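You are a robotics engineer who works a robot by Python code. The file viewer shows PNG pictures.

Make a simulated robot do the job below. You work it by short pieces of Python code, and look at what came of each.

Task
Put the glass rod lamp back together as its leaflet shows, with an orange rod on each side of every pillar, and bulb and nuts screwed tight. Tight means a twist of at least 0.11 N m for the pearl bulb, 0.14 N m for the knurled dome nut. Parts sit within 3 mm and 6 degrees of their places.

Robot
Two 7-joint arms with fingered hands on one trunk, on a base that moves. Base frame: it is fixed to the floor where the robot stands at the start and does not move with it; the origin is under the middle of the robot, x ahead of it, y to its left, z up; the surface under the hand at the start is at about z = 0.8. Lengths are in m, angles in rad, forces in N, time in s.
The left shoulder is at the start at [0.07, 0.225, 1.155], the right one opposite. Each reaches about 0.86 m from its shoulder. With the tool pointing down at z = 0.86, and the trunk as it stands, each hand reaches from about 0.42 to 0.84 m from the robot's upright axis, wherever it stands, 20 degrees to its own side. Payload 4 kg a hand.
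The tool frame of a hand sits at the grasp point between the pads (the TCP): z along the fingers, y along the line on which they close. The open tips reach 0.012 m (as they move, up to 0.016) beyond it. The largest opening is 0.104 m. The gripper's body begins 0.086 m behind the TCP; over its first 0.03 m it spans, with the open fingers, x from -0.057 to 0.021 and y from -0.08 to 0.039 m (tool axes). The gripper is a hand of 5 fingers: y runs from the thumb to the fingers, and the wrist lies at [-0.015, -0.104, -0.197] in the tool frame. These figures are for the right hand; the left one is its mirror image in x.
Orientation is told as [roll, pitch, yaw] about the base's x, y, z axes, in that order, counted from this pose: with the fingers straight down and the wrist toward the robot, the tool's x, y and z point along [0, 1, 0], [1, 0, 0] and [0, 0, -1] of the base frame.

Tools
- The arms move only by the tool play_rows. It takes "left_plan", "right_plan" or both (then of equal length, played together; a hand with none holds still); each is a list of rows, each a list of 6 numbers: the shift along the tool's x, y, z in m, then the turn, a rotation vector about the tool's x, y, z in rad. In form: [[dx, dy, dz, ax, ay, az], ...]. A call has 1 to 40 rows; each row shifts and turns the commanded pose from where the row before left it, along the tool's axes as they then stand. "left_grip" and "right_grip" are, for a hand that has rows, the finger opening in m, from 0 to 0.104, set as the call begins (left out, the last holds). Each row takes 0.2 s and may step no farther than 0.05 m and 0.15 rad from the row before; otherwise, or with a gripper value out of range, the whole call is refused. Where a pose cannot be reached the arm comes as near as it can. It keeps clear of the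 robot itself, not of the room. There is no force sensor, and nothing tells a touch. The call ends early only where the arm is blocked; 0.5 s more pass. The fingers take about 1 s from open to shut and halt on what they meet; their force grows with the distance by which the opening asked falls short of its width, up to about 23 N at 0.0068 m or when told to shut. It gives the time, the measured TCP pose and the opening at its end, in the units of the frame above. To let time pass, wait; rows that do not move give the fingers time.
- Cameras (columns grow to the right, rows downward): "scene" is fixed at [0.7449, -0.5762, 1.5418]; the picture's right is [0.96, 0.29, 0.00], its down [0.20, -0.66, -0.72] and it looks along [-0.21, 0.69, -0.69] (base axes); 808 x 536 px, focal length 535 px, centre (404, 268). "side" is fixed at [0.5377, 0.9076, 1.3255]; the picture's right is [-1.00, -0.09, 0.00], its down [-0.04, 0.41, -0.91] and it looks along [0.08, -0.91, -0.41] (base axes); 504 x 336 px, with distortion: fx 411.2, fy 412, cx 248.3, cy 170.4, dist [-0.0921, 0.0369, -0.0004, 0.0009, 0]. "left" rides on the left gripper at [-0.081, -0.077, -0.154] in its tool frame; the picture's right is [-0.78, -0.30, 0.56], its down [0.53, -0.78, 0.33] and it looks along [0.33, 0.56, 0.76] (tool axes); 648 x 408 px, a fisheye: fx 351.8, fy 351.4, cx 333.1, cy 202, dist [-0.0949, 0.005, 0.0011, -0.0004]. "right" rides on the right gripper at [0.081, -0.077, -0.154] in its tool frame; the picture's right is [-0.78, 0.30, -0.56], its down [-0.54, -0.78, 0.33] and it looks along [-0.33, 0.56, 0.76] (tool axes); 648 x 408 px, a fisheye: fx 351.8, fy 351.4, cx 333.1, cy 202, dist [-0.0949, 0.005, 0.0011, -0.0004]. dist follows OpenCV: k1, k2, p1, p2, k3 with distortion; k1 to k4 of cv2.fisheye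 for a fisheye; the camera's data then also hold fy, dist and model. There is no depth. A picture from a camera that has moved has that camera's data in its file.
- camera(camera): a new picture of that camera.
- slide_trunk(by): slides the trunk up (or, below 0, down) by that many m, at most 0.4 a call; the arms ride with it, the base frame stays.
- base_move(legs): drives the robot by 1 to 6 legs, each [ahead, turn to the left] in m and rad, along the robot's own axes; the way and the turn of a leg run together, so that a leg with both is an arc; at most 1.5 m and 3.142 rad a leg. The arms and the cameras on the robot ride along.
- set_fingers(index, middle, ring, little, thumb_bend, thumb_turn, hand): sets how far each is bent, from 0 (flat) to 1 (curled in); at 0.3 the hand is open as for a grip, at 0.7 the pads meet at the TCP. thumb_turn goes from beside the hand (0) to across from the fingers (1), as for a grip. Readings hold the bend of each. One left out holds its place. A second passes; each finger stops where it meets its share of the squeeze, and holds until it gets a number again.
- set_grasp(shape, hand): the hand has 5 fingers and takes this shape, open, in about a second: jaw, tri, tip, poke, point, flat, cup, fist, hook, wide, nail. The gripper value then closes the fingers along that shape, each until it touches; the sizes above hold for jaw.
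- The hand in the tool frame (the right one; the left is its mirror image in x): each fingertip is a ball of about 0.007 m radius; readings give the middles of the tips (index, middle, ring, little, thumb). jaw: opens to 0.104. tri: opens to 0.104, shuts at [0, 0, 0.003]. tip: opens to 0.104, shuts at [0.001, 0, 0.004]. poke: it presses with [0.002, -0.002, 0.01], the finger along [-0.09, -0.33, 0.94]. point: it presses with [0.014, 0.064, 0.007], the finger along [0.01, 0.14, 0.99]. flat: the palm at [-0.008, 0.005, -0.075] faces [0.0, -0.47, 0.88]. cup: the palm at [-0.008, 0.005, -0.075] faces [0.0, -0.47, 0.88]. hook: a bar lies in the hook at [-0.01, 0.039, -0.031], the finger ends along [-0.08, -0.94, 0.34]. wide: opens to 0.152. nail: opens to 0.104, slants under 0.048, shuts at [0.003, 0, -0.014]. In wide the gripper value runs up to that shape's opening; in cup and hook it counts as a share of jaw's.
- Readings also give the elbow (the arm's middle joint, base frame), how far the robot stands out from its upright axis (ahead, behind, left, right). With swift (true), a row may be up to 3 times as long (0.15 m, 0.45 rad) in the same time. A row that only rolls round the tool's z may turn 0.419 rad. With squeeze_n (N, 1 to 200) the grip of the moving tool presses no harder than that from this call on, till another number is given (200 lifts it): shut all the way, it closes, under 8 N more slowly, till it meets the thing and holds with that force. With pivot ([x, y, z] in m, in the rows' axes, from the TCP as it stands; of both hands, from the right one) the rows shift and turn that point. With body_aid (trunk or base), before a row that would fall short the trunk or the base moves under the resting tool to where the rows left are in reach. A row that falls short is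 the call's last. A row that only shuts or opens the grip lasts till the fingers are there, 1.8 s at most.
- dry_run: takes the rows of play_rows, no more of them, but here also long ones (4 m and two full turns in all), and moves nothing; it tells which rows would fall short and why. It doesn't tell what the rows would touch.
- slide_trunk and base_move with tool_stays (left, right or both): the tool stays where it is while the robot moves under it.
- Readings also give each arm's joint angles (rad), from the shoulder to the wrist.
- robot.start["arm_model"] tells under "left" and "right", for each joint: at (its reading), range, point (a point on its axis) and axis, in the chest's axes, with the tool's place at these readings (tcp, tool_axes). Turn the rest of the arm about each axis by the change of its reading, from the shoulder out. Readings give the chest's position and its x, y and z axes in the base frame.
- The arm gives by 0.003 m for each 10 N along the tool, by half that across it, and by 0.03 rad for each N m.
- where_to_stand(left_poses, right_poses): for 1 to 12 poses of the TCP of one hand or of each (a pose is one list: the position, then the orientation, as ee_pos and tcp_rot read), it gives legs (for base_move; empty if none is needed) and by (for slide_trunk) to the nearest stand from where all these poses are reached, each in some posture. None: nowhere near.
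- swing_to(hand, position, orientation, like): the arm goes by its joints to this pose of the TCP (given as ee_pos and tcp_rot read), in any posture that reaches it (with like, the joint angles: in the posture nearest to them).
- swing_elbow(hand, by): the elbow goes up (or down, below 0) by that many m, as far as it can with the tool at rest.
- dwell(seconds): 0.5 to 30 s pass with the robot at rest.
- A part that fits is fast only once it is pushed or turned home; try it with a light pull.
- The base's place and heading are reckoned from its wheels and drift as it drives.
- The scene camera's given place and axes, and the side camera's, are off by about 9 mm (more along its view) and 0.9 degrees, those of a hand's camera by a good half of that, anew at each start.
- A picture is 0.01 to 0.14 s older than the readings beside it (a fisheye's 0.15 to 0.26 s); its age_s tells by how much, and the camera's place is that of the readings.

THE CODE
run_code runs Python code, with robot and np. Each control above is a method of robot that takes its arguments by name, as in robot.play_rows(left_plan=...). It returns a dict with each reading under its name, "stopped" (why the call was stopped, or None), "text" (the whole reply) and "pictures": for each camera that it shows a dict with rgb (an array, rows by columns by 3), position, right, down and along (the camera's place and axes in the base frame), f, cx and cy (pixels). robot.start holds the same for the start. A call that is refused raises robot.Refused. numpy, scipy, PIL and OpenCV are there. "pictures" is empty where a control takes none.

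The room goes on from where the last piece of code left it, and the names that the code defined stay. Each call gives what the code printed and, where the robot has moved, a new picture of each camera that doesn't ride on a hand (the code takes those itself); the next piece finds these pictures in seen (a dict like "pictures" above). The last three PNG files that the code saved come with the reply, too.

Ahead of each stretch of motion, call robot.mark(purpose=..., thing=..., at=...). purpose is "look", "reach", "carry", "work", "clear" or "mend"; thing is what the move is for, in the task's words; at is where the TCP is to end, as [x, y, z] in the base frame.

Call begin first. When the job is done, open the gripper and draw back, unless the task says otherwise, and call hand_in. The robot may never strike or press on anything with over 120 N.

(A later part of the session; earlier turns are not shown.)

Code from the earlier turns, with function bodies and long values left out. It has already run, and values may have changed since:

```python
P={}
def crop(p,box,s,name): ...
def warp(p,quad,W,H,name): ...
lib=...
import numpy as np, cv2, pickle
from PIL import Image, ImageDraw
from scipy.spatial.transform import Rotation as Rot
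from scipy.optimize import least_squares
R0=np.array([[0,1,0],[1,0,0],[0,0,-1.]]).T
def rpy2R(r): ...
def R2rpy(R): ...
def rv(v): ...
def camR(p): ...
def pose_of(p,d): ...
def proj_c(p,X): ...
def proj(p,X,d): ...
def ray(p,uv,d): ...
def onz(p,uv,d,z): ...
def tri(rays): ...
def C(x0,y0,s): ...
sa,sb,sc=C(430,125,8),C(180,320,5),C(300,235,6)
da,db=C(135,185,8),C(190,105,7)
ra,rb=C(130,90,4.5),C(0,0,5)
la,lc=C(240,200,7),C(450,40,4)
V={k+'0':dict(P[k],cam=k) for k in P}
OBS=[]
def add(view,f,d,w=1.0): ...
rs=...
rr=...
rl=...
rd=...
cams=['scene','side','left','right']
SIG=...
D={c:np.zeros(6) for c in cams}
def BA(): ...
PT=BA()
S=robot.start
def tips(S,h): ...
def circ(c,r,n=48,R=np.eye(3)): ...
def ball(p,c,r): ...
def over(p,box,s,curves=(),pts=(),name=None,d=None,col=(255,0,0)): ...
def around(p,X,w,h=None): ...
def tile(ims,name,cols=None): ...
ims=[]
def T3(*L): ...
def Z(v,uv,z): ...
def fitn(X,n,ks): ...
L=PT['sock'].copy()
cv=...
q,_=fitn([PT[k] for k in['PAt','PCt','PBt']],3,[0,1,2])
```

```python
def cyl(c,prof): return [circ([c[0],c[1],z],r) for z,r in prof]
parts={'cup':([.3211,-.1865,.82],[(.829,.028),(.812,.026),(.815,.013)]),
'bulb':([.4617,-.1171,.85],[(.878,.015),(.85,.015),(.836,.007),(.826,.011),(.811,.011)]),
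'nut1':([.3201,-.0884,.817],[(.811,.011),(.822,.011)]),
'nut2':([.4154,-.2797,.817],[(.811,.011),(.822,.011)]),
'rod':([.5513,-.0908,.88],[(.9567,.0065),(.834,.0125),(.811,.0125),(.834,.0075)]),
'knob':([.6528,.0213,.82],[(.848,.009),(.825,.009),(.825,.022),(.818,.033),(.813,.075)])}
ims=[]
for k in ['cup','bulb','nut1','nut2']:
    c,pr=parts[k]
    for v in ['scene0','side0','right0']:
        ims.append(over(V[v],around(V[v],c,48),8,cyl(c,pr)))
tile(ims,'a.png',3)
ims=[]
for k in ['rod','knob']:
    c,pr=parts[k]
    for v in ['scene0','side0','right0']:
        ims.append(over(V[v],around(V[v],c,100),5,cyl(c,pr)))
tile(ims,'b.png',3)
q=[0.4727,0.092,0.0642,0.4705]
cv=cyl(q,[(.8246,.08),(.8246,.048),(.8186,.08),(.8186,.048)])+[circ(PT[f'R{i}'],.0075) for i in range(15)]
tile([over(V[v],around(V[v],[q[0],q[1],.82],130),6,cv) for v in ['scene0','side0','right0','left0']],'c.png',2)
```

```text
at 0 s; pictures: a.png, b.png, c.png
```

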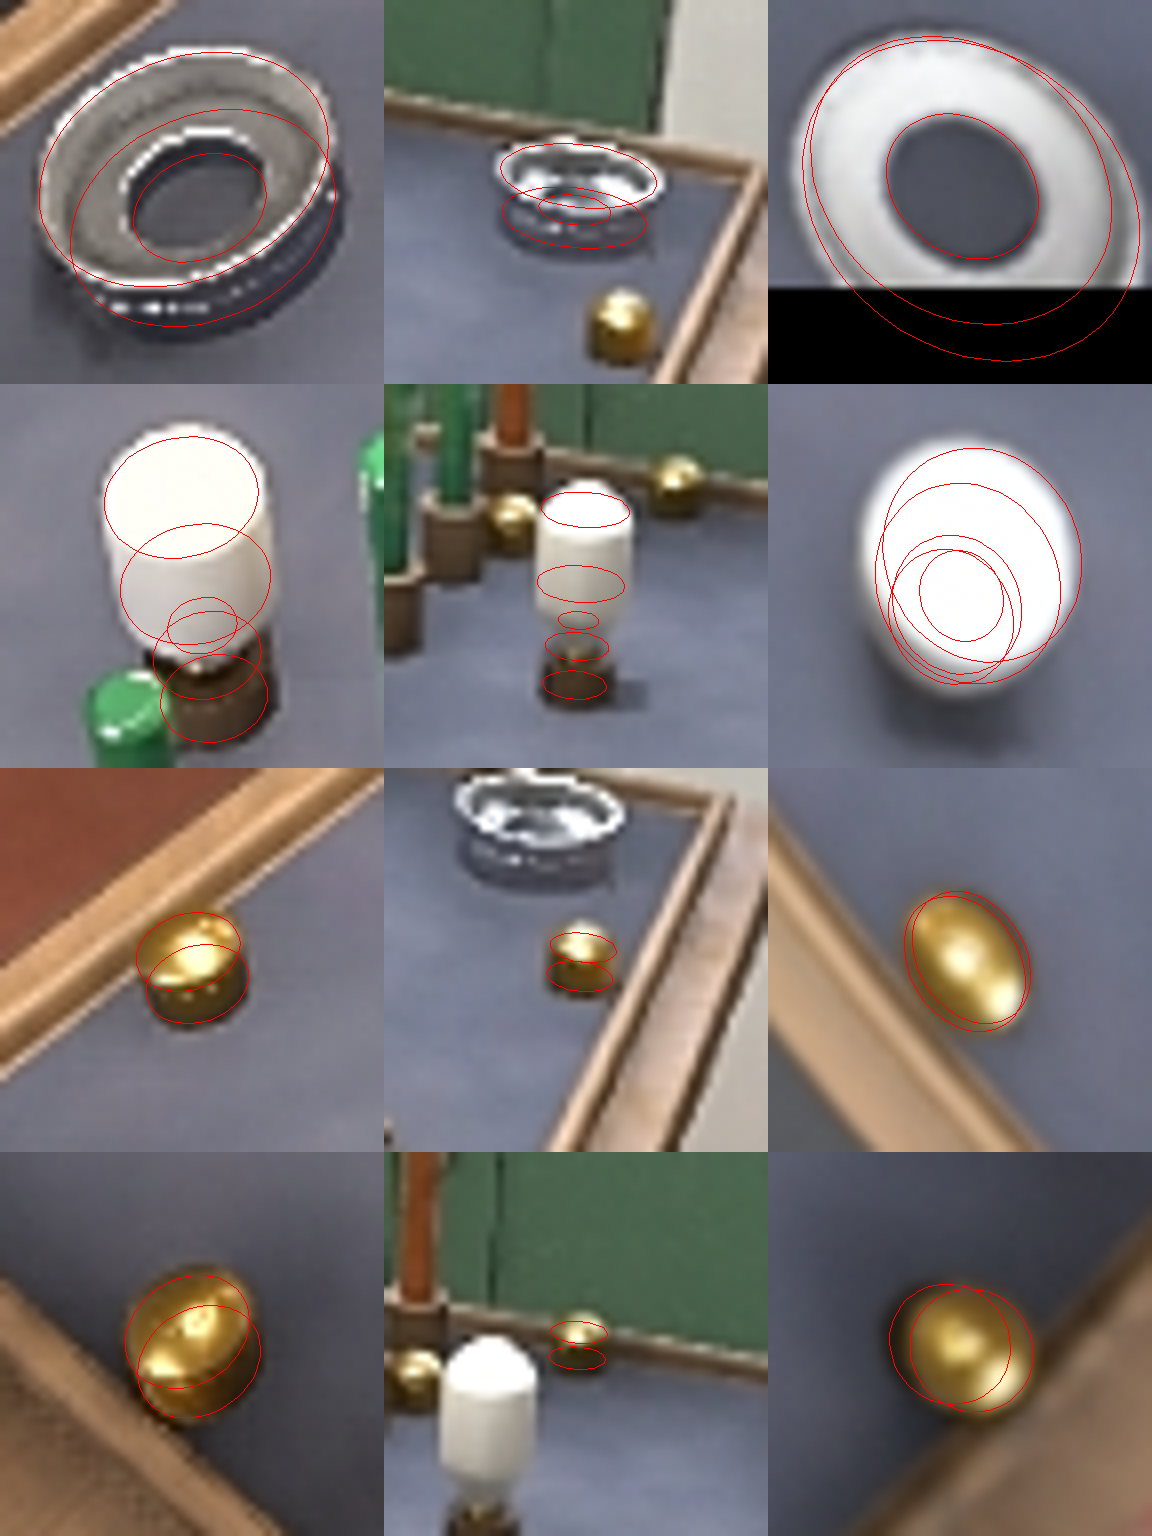

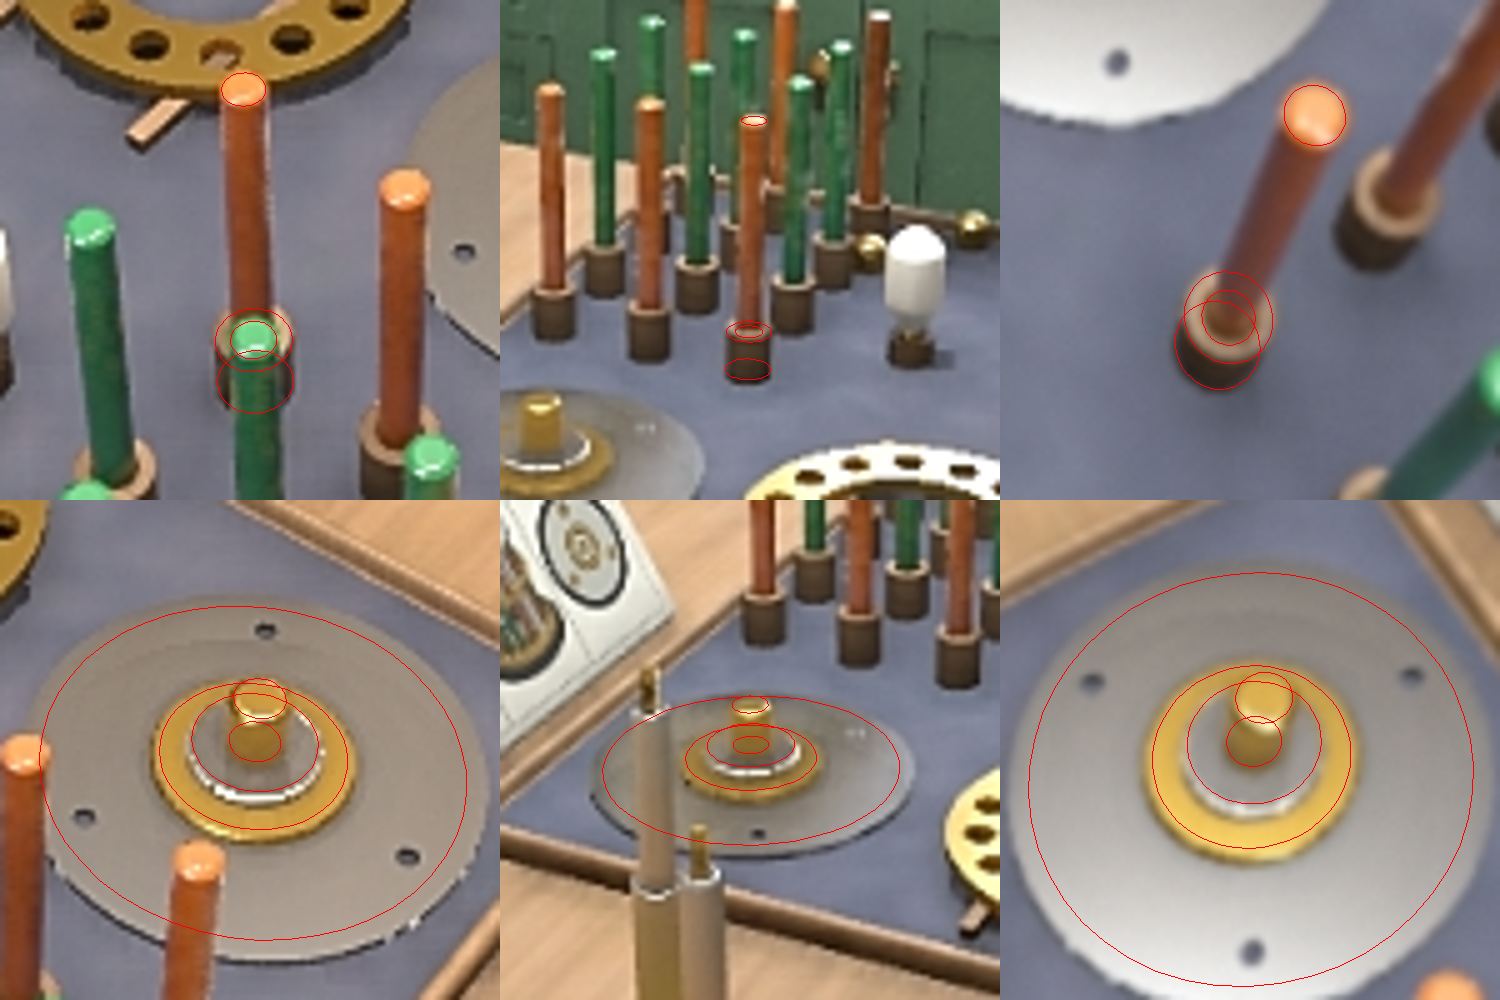

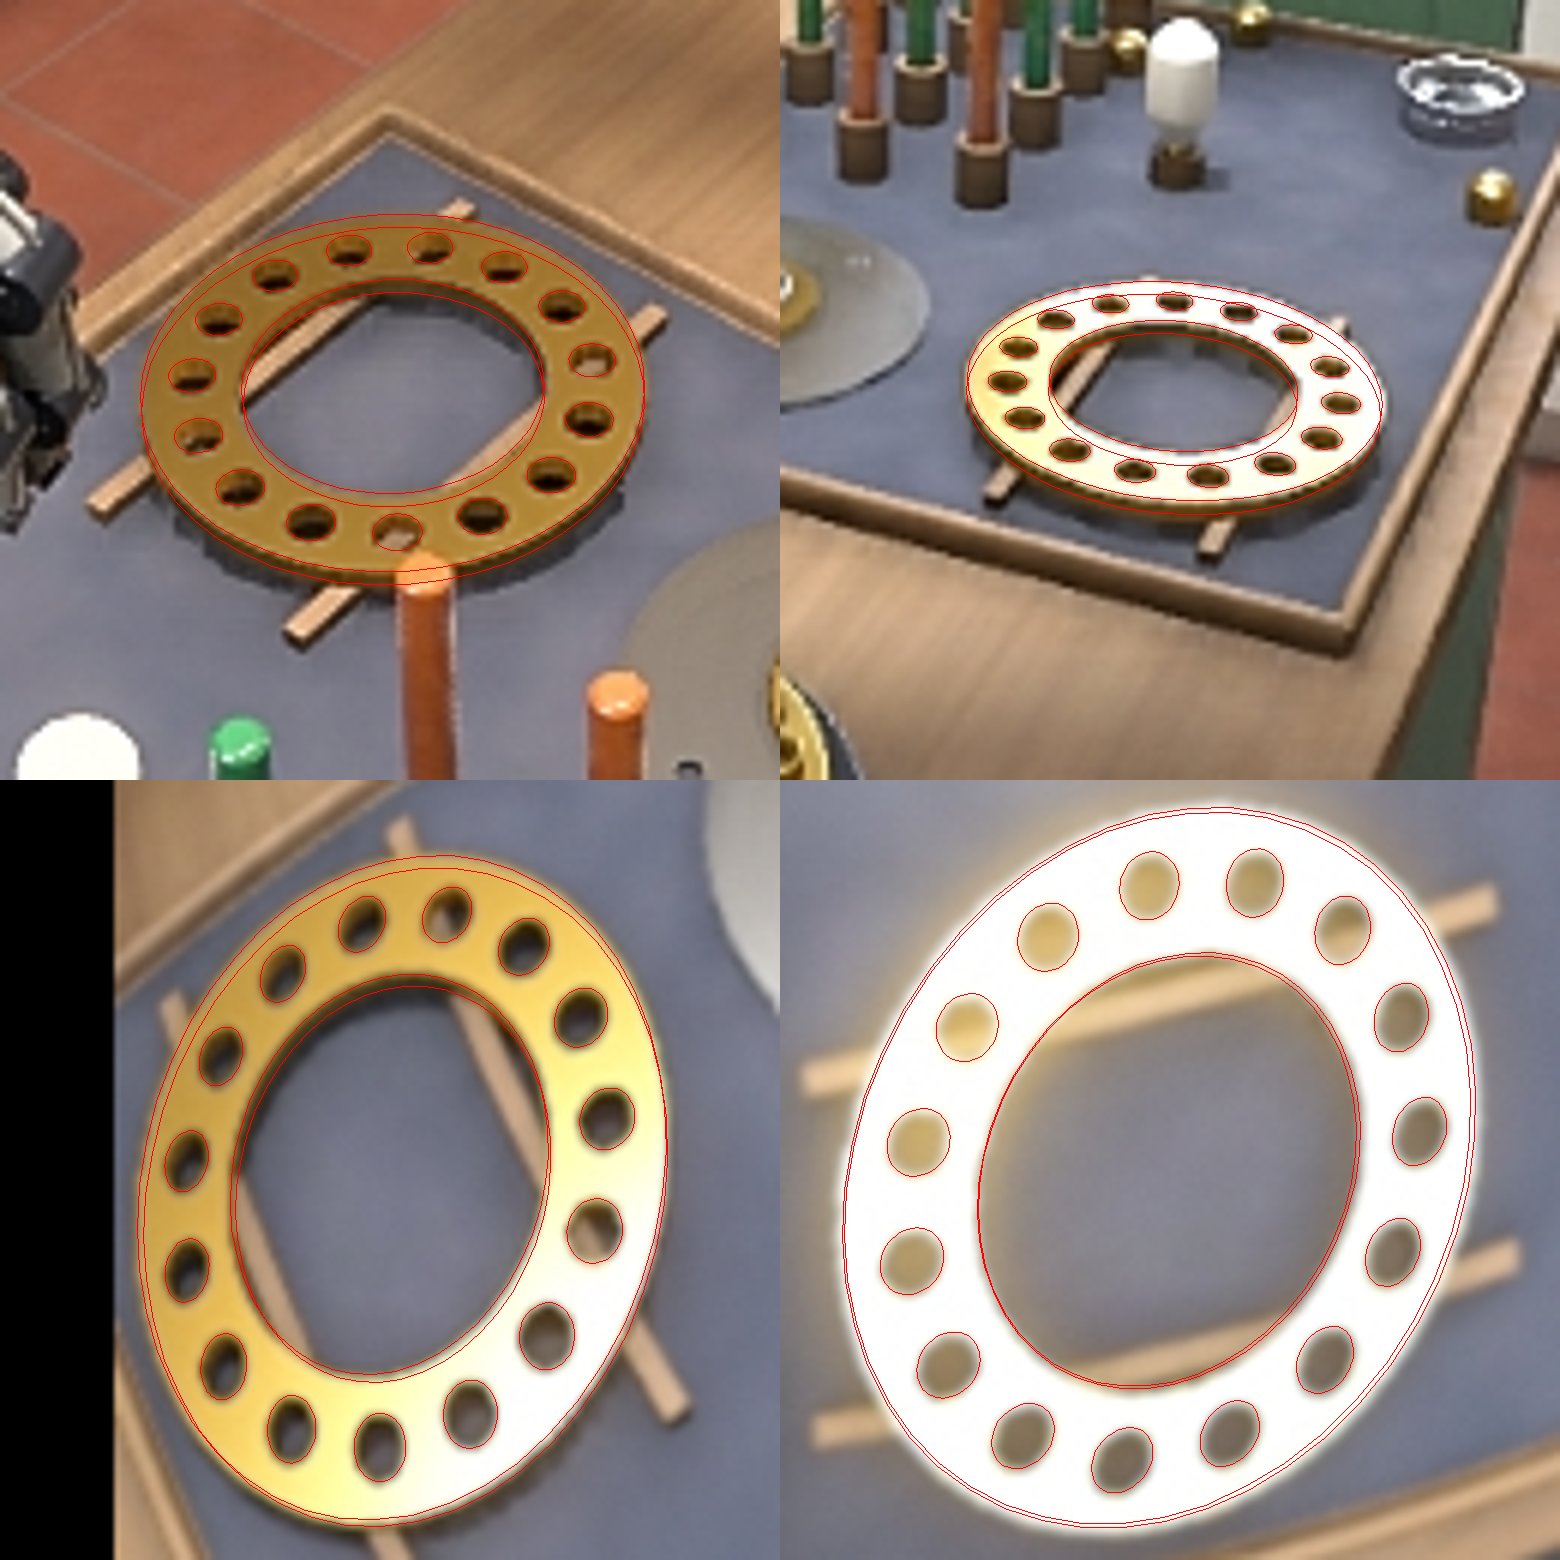

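```python
crop(P['scene'],(120,100,340,320),6,'a.png')
crop(P['scene'],(380,0,510,130),8,'b.png')
crop(P['side'],(215,0,365,130),9,'c.png')
```

```text
at 0 s; pictures: a.png, b.png, c.png
```

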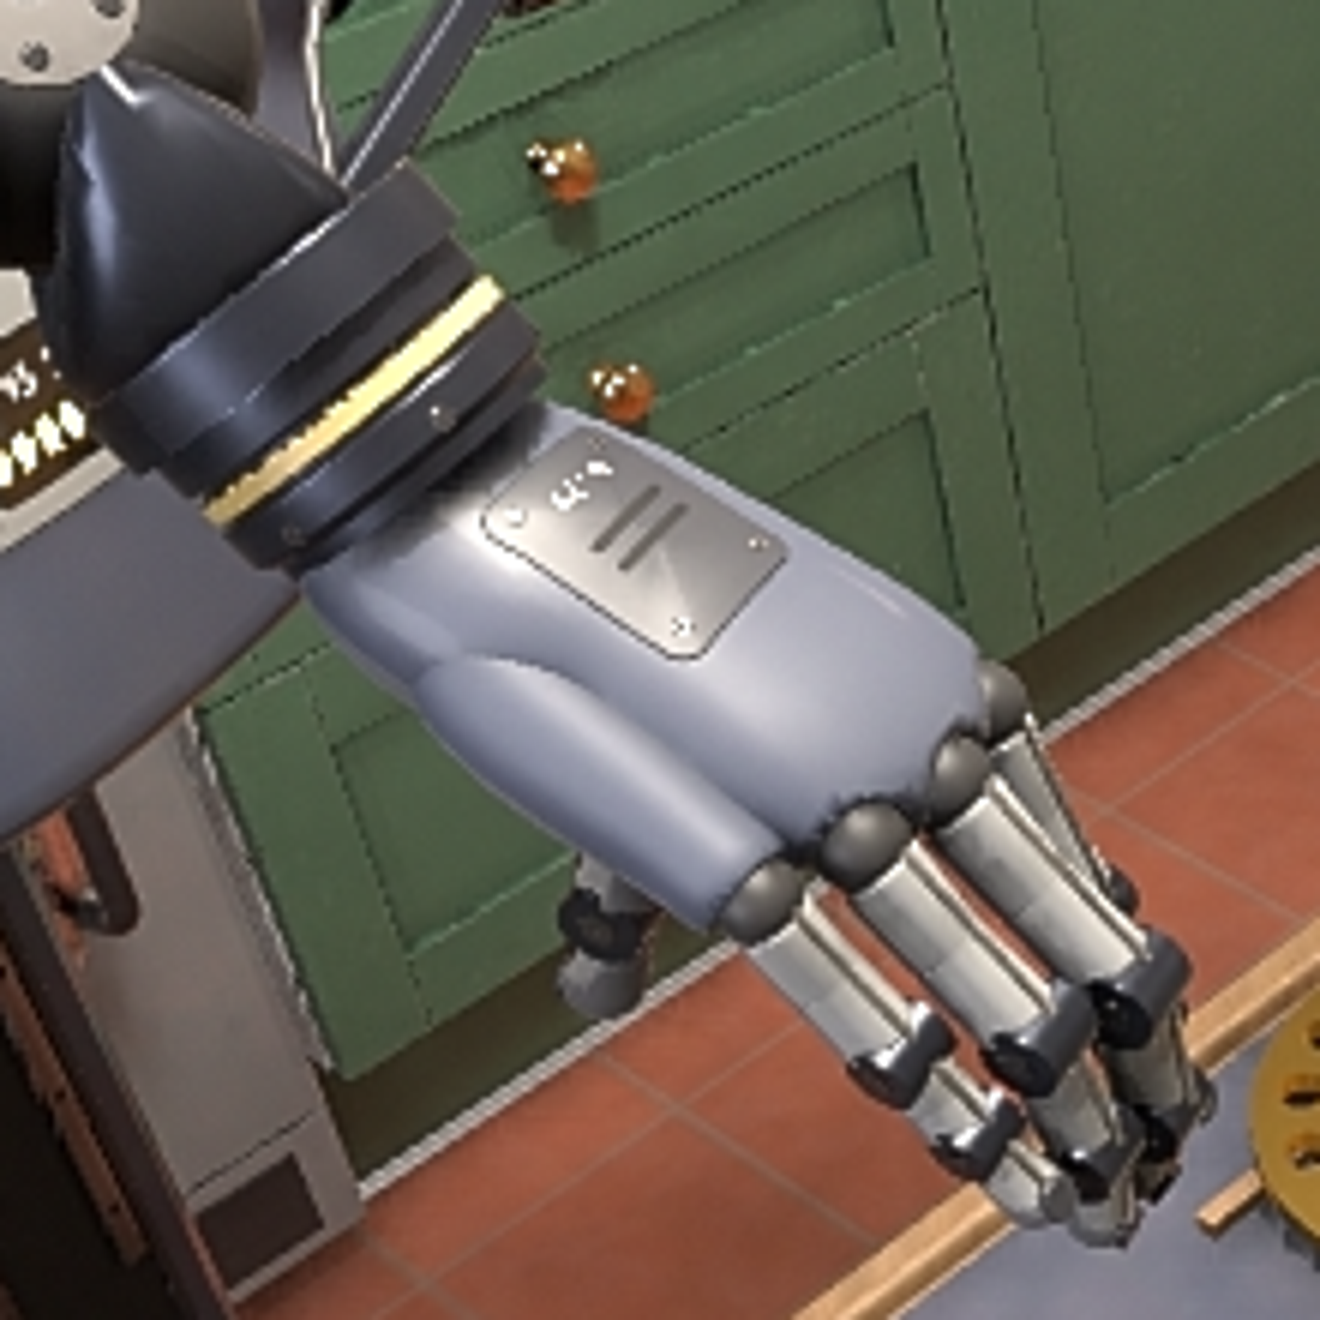

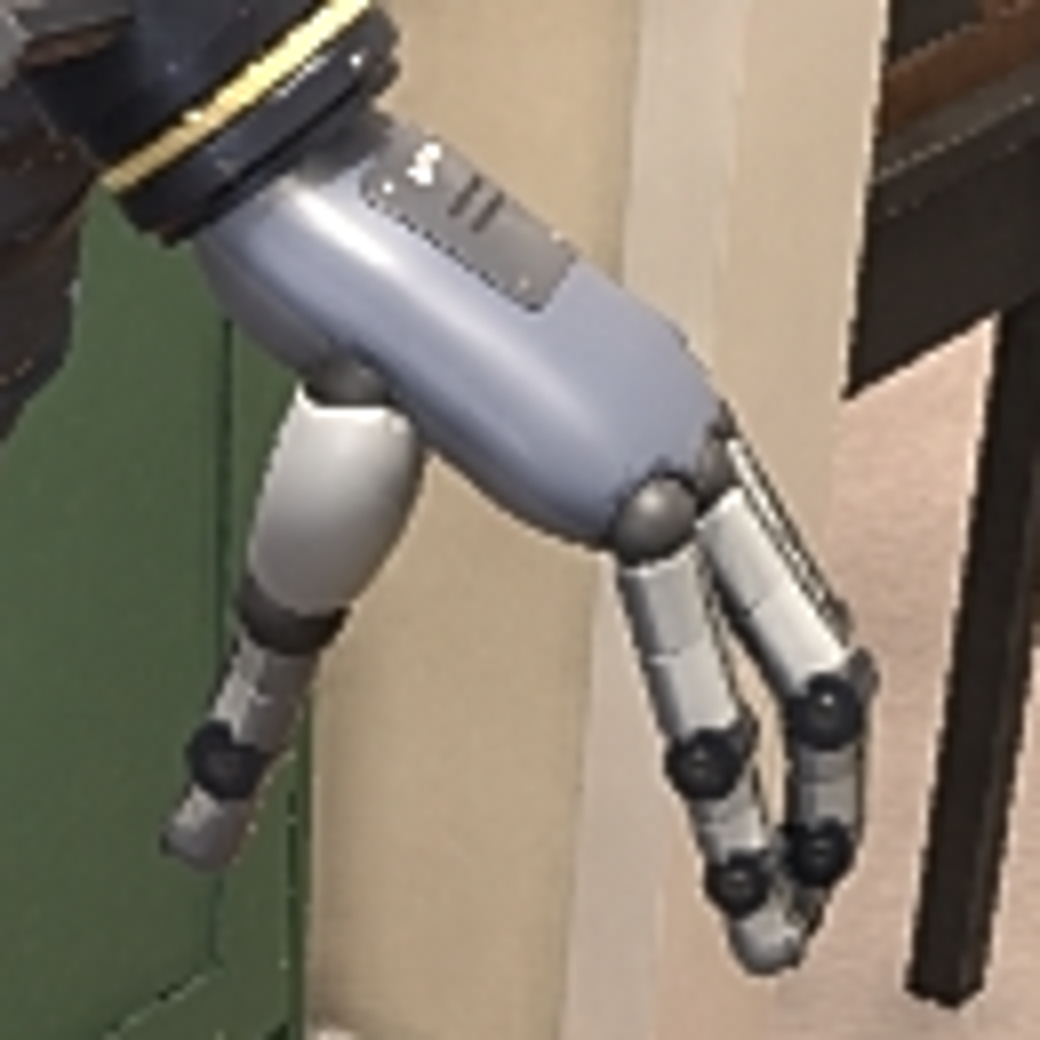

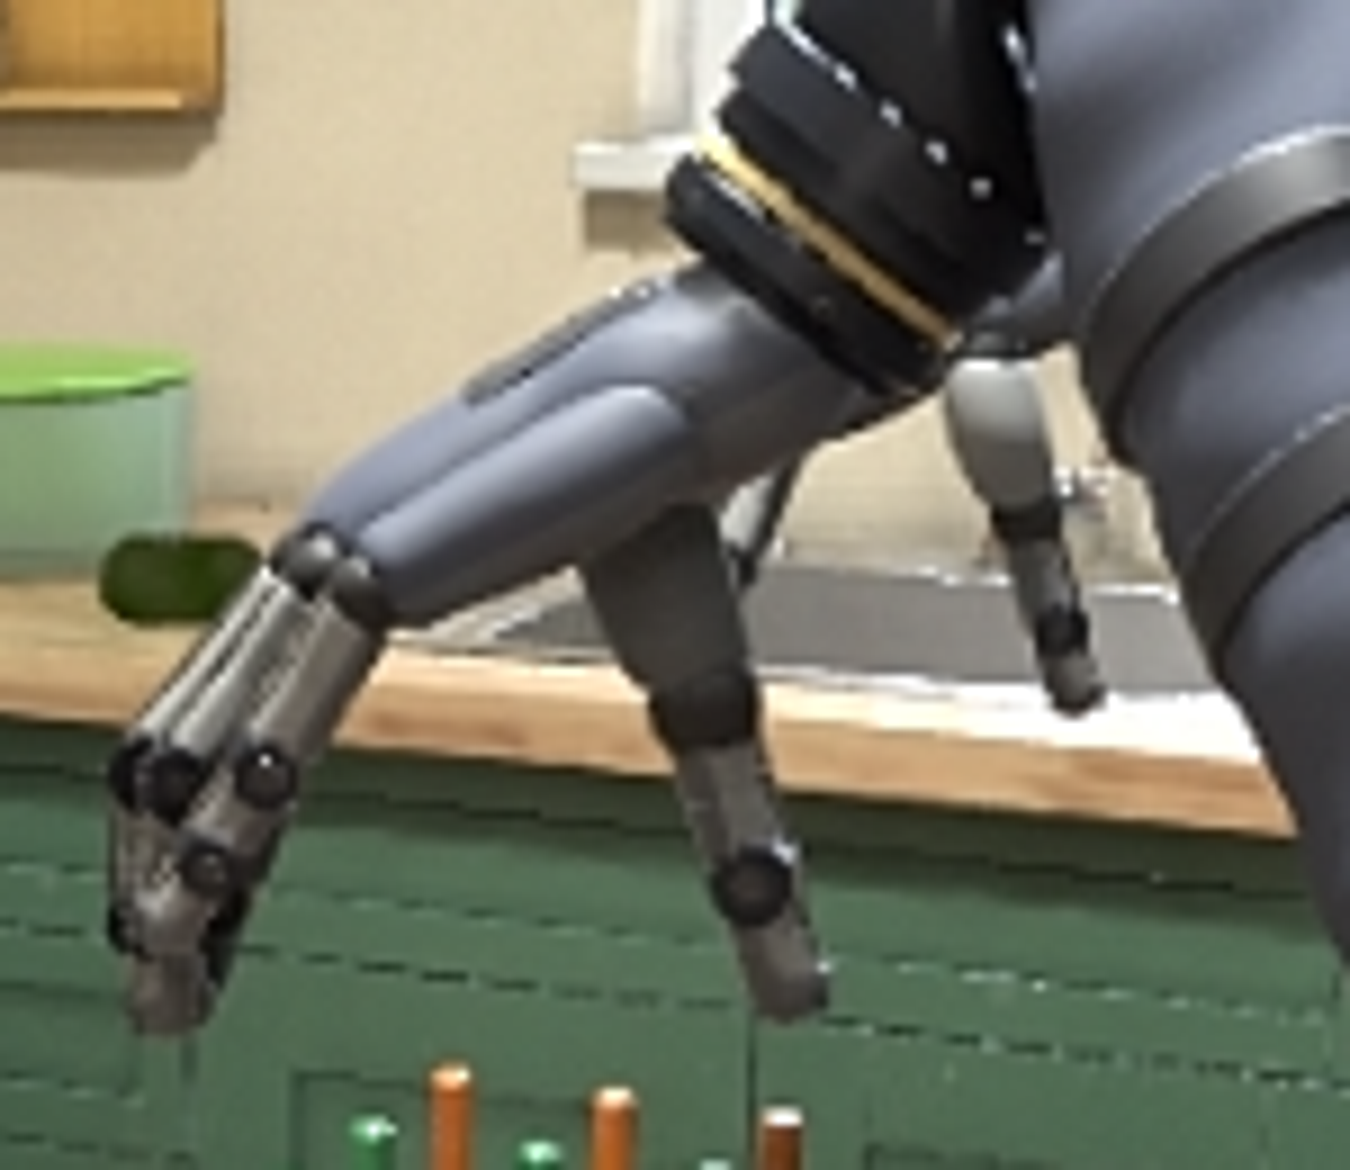

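```python
def toolray(v,uv,h):
    c,d=ray(V[v],uv,D[V[v]['cam']]); R=rpy2R(S[h+'_tcp_rot']); c=(c-np.array(S[h+'_ee_pos']))@R; d=d@R
    if h=='right': c=c*[-1,1,1]; d=d*[-1,1,1]
    return c,d
A,B,Cc=C(120,100,6),C(380,0,8),C(215,0,9)
J={'l_mcp':[('scene0',A(765,897),'right'),('side0',Cc(350,593),'left')],
'r_mcp':[('scene0',A(865,845),'right'),('side0',Cc(308,560),'left')],
'm_mcp':[('scene0',A(955,772),'right'),('scene0',B(705,462),'left')],
'i_mcp':[('scene0',A(993,695),'right'),('scene0',B(657,515),'left')],
'l_pip':[('scene0',A(900,1058),'right'),('side0',Cc(268,768),'left')],
'l_dip':[('scene0',A(975,1140),'right'),('side0',Cc(208,860),'left')],
'r_pip':[('scene0',A(1040,1040),'right'),('side0',Cc(178,775),'left')],
'm_pip':[('scene0',A(1140,988),'right'),('side0',Cc(138,768),'left'),('scene0',B(833,700),'left')],
'i_pip':[('scene0',A(1105,900),'right'),('scene0',B(712,752),'left')],
'i_dip':[('scene0',A(1180,1095),'right'),('scene0',B(745,875),'left')],
't_base':[('scene0',B(350,380),'left'),('left0',(200,272),'left')],
't_mcp':[('scene0',B(292,612),'left'),('side0',Cc(705,710),'left'),('side0',Cc(1025,522),'right')],
't_ip':[('scene0',B(232,752),'left'),('side0',Cc(755,878),'left'),('side0',Cc(1062,630),'right'),('scene0',A(610,915),'right')],
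't_tip':[('scene0',B(205,830),'left'),('side0',Cc(785,985),'left'),('side0',Cc(1075,690),'right'),('scene0',A(602,975),'right')]}
HJ={}
for k,L_ in J.items():
    rs_=[toolray(*a) for a in L_]; X=tri(rs_); HJ[k]=X
    print(k,X,[round(1000*np.linalg.norm(np.cross(X-c,d)),1) for c,d in rs_])
AM=S['arm_model']
def fk(h,q,full=False):
    m=AM[h]; R=np.eye(3); t=np.zeros(3); pts=[]; axs=[]
    for i in range(7):
        a=np.array(m['axis'][i]); a=a/np.linalg.norm(a); p=np.array(m['point'][i])
        pts.append(R@p+t); axs.append(R@a)
        Ri=rv(a*(q[i]-m['at'][i])); t=t+R@(p-Ri@p); R=R@Ri
    P_=R@np.array(m['tcp'])+t; RR=R@np.array(m['tool_axes']).T
    return (P_,RR,np.array(pts),np.array(axs)) if full else (P_,RR)
def ik(h,p,R,q0,stand=(0,0,0),cz=1.1546,it=60):
    Rb=rv([0,0,stand[2]]); p=Rb.T@(np.array(p)-[stand[0],stand[1],cz]); R=Rb.T@R
    rg=np.array(AM[h]['range']); q=np.array(q0,float)
    def f(q):
        P_,RR=fk(h,q); return np.r_[(P_-p),0.3*Rot.from_matrix(RR@R.T).as_rotvec(),0.0015*(q-q0)]
    def jac(q):
        P_,RR,pts,axs=fk(h,q,True); return np.vstack([np.cross(axs,P_-pts).T,0.3*axs.T,0.0015*np.eye(7)])
    s=least_squares(f,np.clip(q,rg[:,0]+.021,rg[:,1]-.021),jac,bounds=(rg[:,0]+.02,rg[:,1]-.02),max_nfev=it)
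    return s.x,np.linalg.norm(s.fun[:6])
def yawrange(h,p,stand=(0,0,0),cz=1.1546,y0=None):
    y0=stand[2] if y0 is None else y0
    q0,e=ik(h,p,rpy2R([0,0,y0]),np.array(AM[h]['at']),stand,cz); out=[]
    if e>1e-3: return None
    for sg in(-1,1):
        q=q0; y=y0
        while abs(y-y0)<3.3:
            q2,e=ik(h,p,rpy2R([0,0,y+sg*.1745]),q,stand,cz)
            if e>1e-3: break
            q=q2; y+=sg*.1745
        out.append(round(np.degrees(y)))
    return out
tg={'lamp.9':[.67,.343,.90],'lamp1.1':[.67,.343,1.1],'cup':[.321,-.1865,.82],'O32':[.592,-.319,.95],'O32up':[.592,-.319,1.1],'nut2':[.415,-.28,.82],'nut1':[.32,-.088,.82],'lid':[.653,.02,.84]}
for h,st in [('left',(0,0,0)),('left',(0,0,-.37)),('left',(0.0,0,-.7)),('right',(0,0,.4)),('right',(0,.2,0))]:
    print(h,st,{k:yawrange(h,p,st) for k,p in tg.items()})
```

```text
l_mcp [ 0.0533  0.0175 -0.0883] [np.float64(2.1), np.float64(2.1)]
r_mcp [ 0.0382  0.0269 -0.0907] [np.float64(0.9), np.float64(0.9)]
m_mcp [ 0.0127  0.0295 -0.0875] [np.float64(0.4), np.float64(0.4)]
i_mcp [-0.01    0.0252 -0.0859] [np.float64(0.6), np.float64(0.6)]
l_pip [ 0.0506  0.0334 -0.0556] [np.float64(0.8), np.float64(0.8)]
l_dip [ 0.0501  0.0444 -0.0386] [np.float64(1.0), np.float64(1.0)]
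r_pip [ 0.0355  0.0513 -0.0509] [np.float64(1.0), np.float64(1.0)]
m_pip [ 0.0127  0.0601 -0.0459] [np.float64(1.8), np.float64(2.4), np.float64(1.5)]
i_pip [-0.0108  0.0403 -0.0417] [np.float64(0.3), np.float64(0.3)]
i_dip [ 0.0012  0.052  -0.0092] [np.float64(4.8), np.float64(4.8)]
t_base [-0.016  -0.0338 -0.1035] [np.float64(2.0), np.float64(2.0)]
t_mcp [-0.0065 -0.046  -0.0541] [np.float64(1.3), np.float64(1.1), np.float64(2.2)]
t_ip [ 0.0007 -0.059  -0.0215] [np.float64(0.3), np.float64(3.9), np.float64(2.6), np.float64(1.9)]
t_tip [ 0.0016 -0.065  -0.0029] [np.float64(0.1), np.float64(2.4), np.float64(1.5), np.float64(1.8)]
left (0, 0, 0) {'lamp.9': [-80, 120], 'lamp1.1': [-70, 110], 'cup': [-180, 10], 'O32': None, 'O32up': None, 'nut2': None, 'nut1': [-190, 50], 'lid': [-100, 80]}
left (0, 0, -0.37) {'lamp.9': [-121, 169], 'lamp1.1': [-101, 119], 'cup': [-211, 39], 'O32': [-101, 19], 'O32up': [-91, 9], 'nut2': [-191, 49], 'nut1': [-211, 19], 'lid': [-161, 139]}
left (0.0, 0, -0.7) {'lamp.9': [-160, 150], 'lamp1.1': [-80, 50], 'cup': [-230, 20], 'O32': [-150, 70], 'O32up': [-140, 60], 'nut2': [-230, 50], 'nut1': None, 'lid': [-220, 100]}
right (0, 0, 0.4) {'lamp.9': [23, 53], 'lamp1.1': None, 'cup': None, 'O32': [-137, 193], 'O32up': [-167, 123], 'nut2': [3, 213], 'nut1': None, 'lid': [-127, 153]}
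right (0, 0.2, 0) {'lamp.9': [-10, 70], 'lamp1.1': [0, 60], 'cup': [-20, 190], 'O32': [-140, 70], 'O32up': [-130, 60], 'nut2': [-140, 180], 'nut1': None, 'lid': [-110, 100]}
at 0 s; pictures: none, as the robot has not moved
```

```python
tg={'lamp.85':[.67,.343,.85],'lamp1.0':[.67,.343,1.0],'lamp1.15':[.70,.39,1.15],'cup':[.321,-.1865,.82],'cupup':[.34,-.15,1.0],'O32':[.592,-.319,.95],'O32up':[.592,-.319,1.13],'O02up':[.664,-.134,1.13],'nut2':[.415,-.28,.82],'nut1':[.32,-.088,.82],'ring':[.53,.07,.82]}
for st in [(0,0,-.4),(0,0,-.55),(0.03,-.01,-.45)]:
  for cz in [1.155,1.23,1.3]:
    print(st,cz,{k:yawrange('left',p,st,cz,y0=(0 if 'lamp' in k else -.8)) for k,p in tg.items()})
```

```text
(0, 0, -0.4) 1.155 {'lamp.85': [-120, 170], 'lamp1.0': [-120, 150], 'lamp1.15': [-70, 110], 'cup': [-236, 34], 'cupup': [-236, 84], 'O32': [-106, 24], 'O32up': [-96, 14], 'O02up': [-116, 64], 'nut2': [-196, 64], 'nut1': [-236, 34], 'ring': [-236, 84]}
(0, 0, -0.4) 1.23 {'lamp.85': [-100, 150], 'lamp1.0': [-120, 170], 'lamp1.15': [-80, 130], 'cup': [-236, 34], 'cupup': [-236, 34], 'O32': [-106, 24], 'O32up': [-106, 14], 'O02up': [-126, 74], 'nut2': [-176, 54], 'nut1': [-236, 44], 'ring': [-236, 84]}
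(0, 0, -0.4) 1.3 {'lamp.85': [-80, 130], 'lamp1.0': [-120, 170], 'lamp1.15': [-80, 140], 'cup': [-236, 44], 'cupup': [-236, 34], 'O32': [-96, 14], 'O32up': [-106, 24], 'O02up': [-126, 84], 'nut2': [-156, 34], 'nut1': [-236, 64], 'ring': [-236, 144]}
(0, 0, -0.55) 1.155 {'lamp.85': [-150, 170], 'lamp1.0': [-130, 130], 'lamp1.15': [-70, 90], 'cup': [-236, 24], 'cupup': [-236, 84], 'O32': [-126, 44], 'O32up': [-116, 34], 'O02up': [-136, 74], 'nut2': [-236, 64], 'nut1': None, 'ring': [-236, 74]}
(0, 0, -0.55) 1.23 {'lamp.85': [-110, 170], 'lamp1.0': [-160, 190], 'lamp1.15': [-80, 110], 'cup': [-236, 34], 'cupup': [-236, 24], 'O32': [-126, 44], 'O32up': [-126, 44], 'O02up': [-146, 84], 'nut2': [-236, 34], 'nut1': [-236, 54], 'ring': [-236, 84]}
(0, 0, -0.55) 1.3 {'lamp.85': [-90, 150], 'lamp1.0': [-160, 190], 'lamp1.15': [-90, 150], 'cup': [-236, 54], 'cupup': [-236, 24], 'O32': [-116, 34], 'O32up': [-126, 44], 'O02up': [-146, 104], 'nut2': [-186, 74], 'nut1': [-236, 64], 'ring': [-236, 94]}
(0.03, -0.01, -0.45) 1.155 {'lamp.85': [-170, 150], 'lamp1.0': [-140, 140], 'lamp1.15': [-80, 90], 'cup': [-236, 24], 'cupup': [-236, 84], 'O32': [-136, 44], 'O32up': [-116, 34], 'O02up': [-136, 74], 'nut2': [-236, 64], 'nut1': None, 'ring': [-236, 74]}
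(0.03, -0.01, -0.45) 1.23 {'lamp.85': [-130, 160], 'lamp1.0': [-170, 190], 'lamp1.15': [-90, 120], 'cup': [-236, 34], 'cupup': [-236, 24], 'O32': [-126, 44], 'O32up': [-126, 34], 'O02up': [-146, 94], 'nut2': [-216, 24], 'nut1': [-236, 54], 'ring': [-236, 84]}
(0.03, -0.01, -0.45) 1.3 {'lamp.85': [-100, 160], 'lamp1.0': [-170, 150], 'lamp1.15': [-100, 140], 'cup': [-236, 44], 'cupup': [-236, 24], 'O32': [-116, 34], 'O32up': [-126, 44], 'O02up': [-156, 104], 'nut2': [-186, 54], 'nut1': [-236, 64], 'ring': [-236, 124]}
at 0 s; pictures: none, as the robot has not moved
```

```python
def chain(base,a0,angs,Ls,xs):
    P_=[np.array(base,float)]; a=a0
    for th,L_,x in zip(angs,Ls,xs):
        a+=th; P_.append(np.array([x,P_[-1][1]+L_*np.cos(a),P_[-1][2]+L_*np.sin(a)]))
    return P_
A0=np.radians(33)
FD={'i':((-.010,.025,-.087),(.048,.026,.018),(-.008,-.0065,-.005)),'m':((.0127,.029,-.088),(.050,.032,.018),(.012,.0115,.011)),
    'r':((.035,.027,-.089),(.050,.032,.018),(.032,.030,.028)),'l':((.049,.0175,-.088),(.0445,.022,.018),(.047,.045,.043))}
def finger(k,tip=None,curl=None):
    b,Ls,xs=FD[k]
    if tip is None: return chain(b,A0,[curl*.98,curl*1.33,curl*1.39],Ls,xs)
    f=lambda t:chain(b,A0,[t[0],t[1],1.045*t[1]],Ls,xs)[-1][1:]-tip
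    t=least_squares(f,[.5,.5]).x; return chain(b,A0,[t[0],t[1],1.045*t[1]],Ls,xs)
def handcaps(w,shape='tri'):
    caps=[]; ty=w/2+.007
    F={'i':finger('i',(ty,.004)),'m':finger('m',(ty,.004)) if shape!='tip' else finger('m',curl=1)}
    F['r']=finger('r',(ty,0)) if shape=='jaw' else finger('r',curl=1); F['l']=finger('l',(ty,-.015)) if shape=='jaw' else finger('l',curl=1)
    for k,c in F.items(): caps+=[(k+'1',c[0],c[1],.0095),(k+'2',c[1],c[2],.0085),(k+'3',c[2],c[3],.007)]
    s=(ty-.008)/.052; tb=np.array([-.012,-.034,-.103])
    m=np.array([-.006,-.046*s-.034*(1-s),-.055]); ip=np.array([-.001,-.059*s-.020*(1-s),-.022+.006*(1-s)]); tp=np.array([0,-ty-.002,.002])
    caps+=[('t1',tb,m,.015),('t2',m,ip,.010),('t3',ip,tp,.008)]
    for x0,x1 in [(-.007,-.002),(.012,.012),(.028,.024),(.042,.032)]:
        caps.append(('palm',np.array([x0,.012,-.094]),np.array([x1,-.06,-.138]),.0175))
    caps.append(('hyp',np.array([.046,.012,-.092]),np.array([.044,-.035,-.122]),.013))
    for a in np.linspace(0,2*np.pi,10,endpoint=False):
        o=.031*(np.cos(a)*np.array([1,0,0])+np.sin(a)*np.array([0,.8,-.6])); caps.append(('flange',np.array([.015,-.075,-.158])+o,np.array([.015,-.104,-.197])+o,.011))
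    caps.append(('cam',np.array([-.081,-.077,-.154]),np.array([-.088,-.089,-.17]),.022))
    return caps
def capsamp(caps):
    Pn=[];Rr=[];Nm=[]
    for n,a,b,r in caps:
        for t in np.linspace(0,1,9): Pn.append(a+(b-a)*t); Rr.append(r); Nm.append(n)
    return np.array(Pn),np.array(Rr),Nm
def clear(samp,p,R,obs):
    X=samp[0]@R.T+p; best=(1,None,None)
    for nm,x,y,r,zt in obs:
        dr=np.hypot(X[:,0]-x,X[:,1]-y)-r; dz=X[:,2]-zt
        d=np.where(dz>0,np.hypot(np.maximum(dr,0),dz),dr)-samp[1]; i=d.argmin()
        if d[i]<best[0]: best=(round(float(d[i]),4),samp[2][i],nm)
    return best
def pillars(c,a0,dz=0):
    o=[]
    for k,n in enumerate('ACB'):
        x,y=c[0]+.064*np.cos(a0+k*2*np.pi/3),c[1]+.064*np.sin(a0+k*2*np.pi/3)
        o+=[(n,x,y,.0095,.911+dz),(n,x,y,.0065,.983+dz),(n,x,y,.0025,1.001+dz)]
    return o
LC=np.array([.6697,.343]); LA=-1.7913
obs=pillars(LC,LA)
ims=[]
caps=handcaps(.104,'jaw'); R=rpy2R(S['left_tcp_rot']); p0=np.array(S['left_ee_pos'])
for v in ['scene0','side0']:
    sp=capsamp(caps); X=sp[0]@R.T+p0
    ims.append(over(V[v],around(V[v],p0+[-.03,0,.08],150),5,[ball(V[v],x,r) for x,r in list(zip(X,sp[1]))[::2]]))
tile(ims,'a.png')
for shape,ox in [('tip',0),('tri',.002),('jaw',.005)]:
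    sps=[capsamp(handcaps(w,shape)) for w in (.058,.068)]
    for roll in [0,8,14,20,28]:
        row=[]
        for yaw in range(5,60,6):
            R=rpy2R([0,0,np.radians(yaw)])@rv([0,np.radians(roll),0]); p=np.r_[LC,.848]-R@[ox,0,0]
            row.append(min(clear(sp,p,R,obs) for sp in sps))
        b=max(range(len(row)),key=lambda i:row[i][0]); print(shape,roll,5+6*b,row[b],[int(r[0]*1000) for r in row])
```

```text
tip 0 47 (-0.001, 'hyp', 'B') [-11, -11, -8, -5, -3, -1, -1, -1, -1, -5]
tip 8 17 (0.0071, 'i3', 'C') [2, 5, 7, 4, 1, -1, -7, -11, -16, -18]
tip 14 5 (0.0049, 'palm', 'A') [4, 2, -2, -5, -10, -14, -20, -19, -15, -18]
tip 20 5 (-0.0063, 'palm', 'A') [-6, -9, -13, -16, -22, -18, -20, -19, -17, -16]
tip 28 59 (-0.008, 'palm', 'A') [-18, -22, -19, -20, -22, -19, -21, -19, -14, -8]
tri 0 47 (0.001, 'hyp', 'B') [-9, -9, -6, -3, -1, 0, 0, 1, -1, -7]
tri 8 29 (-0.0001, 't1', 'A') [-4, -6, -6, -3, 0, -3, -9, -13, -16, -16]
tri 14 5 (-0.0039, 'm2', 'C') [-3, -4, -6, -7, -12, -16, -22, -18, -16, -16]
tri 20 5 (-0.0081, 'palm', 'A') [-8, -11, -15, -18, -23, -16, -21, -18, -18, -18]
tri 28 59 (-0.0066, 'palm', 'A') [-19, -21, -18, -19, -21, -20, -20, -19, -13, -6]
jaw 0 41 (0.0039, 'hyp', 'B') [-7, -6, -4, 0, 1, 3, 3, 0, -4, -10]
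jaw 8 29 (-0.0028, 't1', 'A') [-7, -5, -6, -4, -2, -6, -12, -16, -18, -16]
jaw 14 11 (-0.0058, 'r1', 'C') [-9, -5, -7, -10, -14, -18, -22, -16, -18, -16]
jaw 20 5 (-0.0108, 'palm', 'A') [-10, -13, -18, -19, -20, -18, -23, -17, -16, -18]
jaw 28 59 (-0.0043, 'palm', 'A') [-19, -19, -19, -20, -20, -19, -23, -17, -10, -4]
at 0 s; pictures: a.png
```

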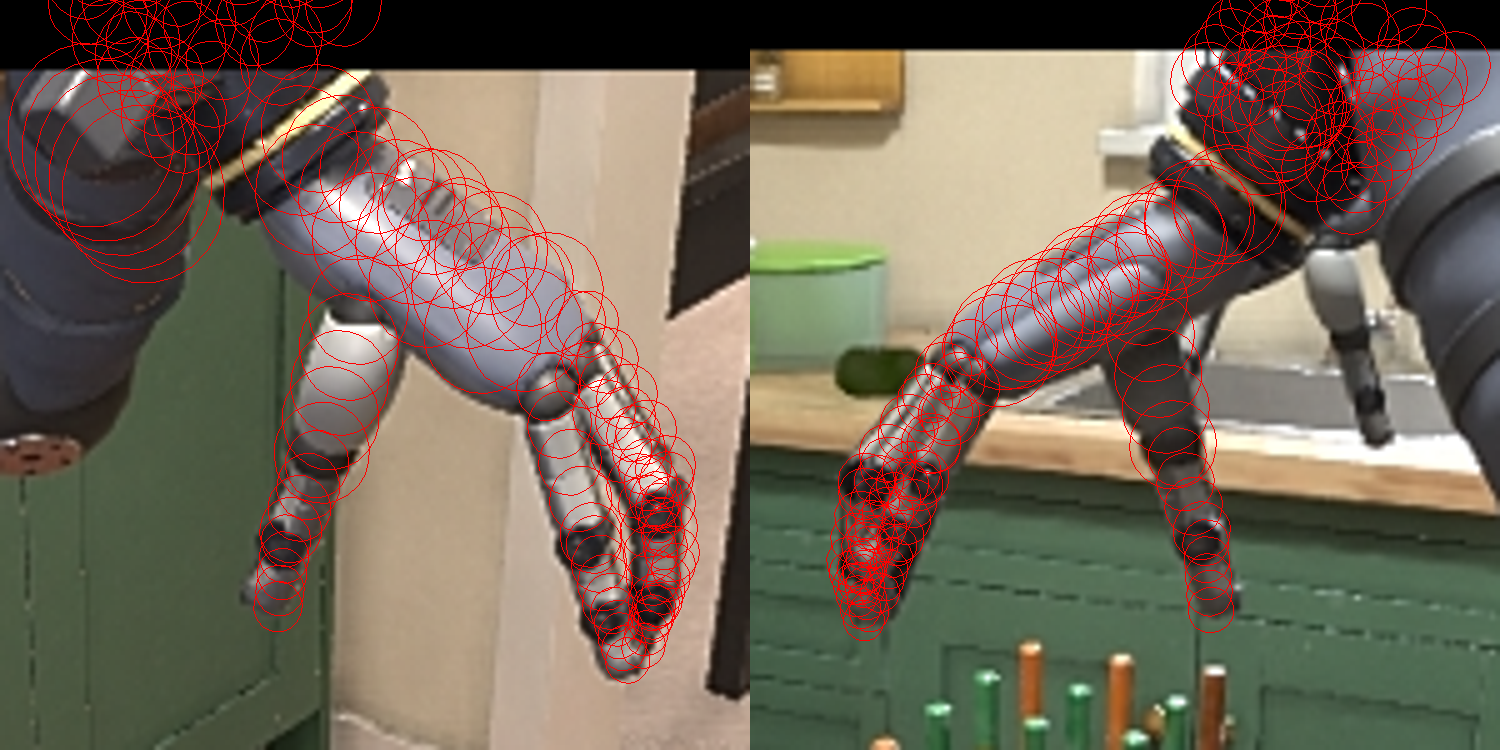

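```python
robot.mark(purpose='reach',thing='reflector cup',at=[0.60,-0.057,1.21])
r=robot.base_move(legs=[[0,-0.45]]); print(r['text'])
Vt={}
def snap(name,c):
    p=dict(robot.camera(camera=c)['pictures'][c],cam=c); V[name]=p; return p
snap('left1','left'); S1=r
r=robot.slide_trunk(by=0.075); print(r['text']); S2=r
snap('left2','left'); snap('right2','right')
print(robot.dry_run(left_plan=[[0,0,0.01,0,0,0]])['text'])
crop(V['left1'],(0,0,648,408),2,'a.png');crop(V['left2'],(0,0,648,408),2,'b.png');crop(V['right2'],(0,0,648,408),2,'c.png')
```

```text
clock: 1.9
left_ee_pos: [0.602, -0.0655, 1.1362]
left_tcp_rot: [0.001, -0.001, -0.466]
left_gripper_width: 0.1036
left_shape: jaw
left_bend: [0.3, 0.3, 0.3, 0.3, 0.3, 0.97]
left_fingertips: [[-0.0052, 0.058, 0.0032], [0.0111, 0.0592, 0.0039], [0.0284, 0.0599, 0.0001], [0.0432, 0.0569, -0.0191], [0.0004, -0.0589, 0.0023]]
left_joint angles: [1.37, 0.637, -0.688, 1.794, 0.96, -1.936, 0.74]
left_elbow: [0.4882, 0.2168, 1.1156]
right_ee_pos: [0.327, -0.389, 1.1141]
right_tcp_rot: [0.001, 0.0, -0.467]
right_gripper_width: 0.1034
right_shape: jaw
right_bend: [0.3, 0.3, 0.3, 0.3, 0.3, 0.97]
right_fingertips: [[0.0051, 0.0583, 0.002], [-0.0109, 0.0591, 0.0041], [-0.027, 0.0594, -0.0001], [-0.0428, 0.0573, -0.0187], [0.0009, -0.0598, 0.0013]]
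right_joint angles: [1.539, 0.911, -0.953, 2.18, 1.269, -1.833, 1.103]
right_elbow: [0.0426, -0.5515, 1.1616]
trunk travel left (down, up): [-0.65, 0.29]
robot x, y, heading: [-0.0018, -0.0012, -0.471]
stands out: [0.643, 0.27, 0.493, 0.55]
chest position: [0.0002, 0.0008, 1.1555]
chest axes: [[0.8934, -0.4493, -0.0002], [0.4493, 0.8934, -0.0008], [0.0006, 0.0006, 1.0]]
clock: 3.3
left_ee_pos: [0.6016, -0.0662, 1.2113]
left_tcp_rot: [0.001, -0.001, -0.466]
left_gripper_width: 0.1036
left_shape: jaw
left_bend: [0.3, 0.3, 0.3, 0.3, 0.3, 0.97]
left_fingertips: [[-0.0052, 0.058, 0.0032], [0.0111, 0.0592, 0.0039], [0.0284, 0.0599, 0.0001], [0.0432, 0.0569, -0.0191], [0.0004, -0.0589, 0.0023]]
left_joint angles: [1.37, 0.639, -0.688, 1.794, 0.96, -1.936, 0.74]
left_elbow: [0.4899, 0.2143, 1.1895]
right_ee_pos: [0.3273, -0.3899, 1.1878]
right_tcp_rot: [0.0, 0.002, -0.464]
right_gripper_width: 0.1034
right_shape: jaw
right_bend: [0.3, 0.3, 0.3, 0.3, 0.3, 0.97]
right_fingertips: [[0.0051, 0.0583, 0.002], [-0.0109, 0.0591, 0.0041], [-0.027, 0.0594, -0.0001], [-0.0428, 0.0573, -0.0187], [0.0009, -0.0598, 0.0013]]
right_joint angles: [1.538, 0.911, -0.951, 2.182, 1.267, -1.834, 1.103]
right_elbow: [0.0436, -0.5516, 1.2341]
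trunk travel left (down, up): [-0.725, 0.215]
robot x, y, heading: [-0.0018, -0.0012, -0.471]
stands out: [0.643, 0.27, 0.492, 0.551]
chest position: [0.0012, -0.0001, 1.2294]
chest axes: [[0.8936, -0.4488, -0.0003], [0.4488, 0.8936, 0.0001], [0.0003, -0.0002, 1.0]]
every row is in reach
left fingertips at the last pose, as now bent (base frame): [[0.65, -0.098, 1.198], [0.658, -0.083, 1.197], [0.667, -0.068, 1.201], [0.671, -0.054, 1.22], [0.548, -0.04, 1.199]]
at 3 s; pictures: scene, side, a.png, b.png, c.png
```

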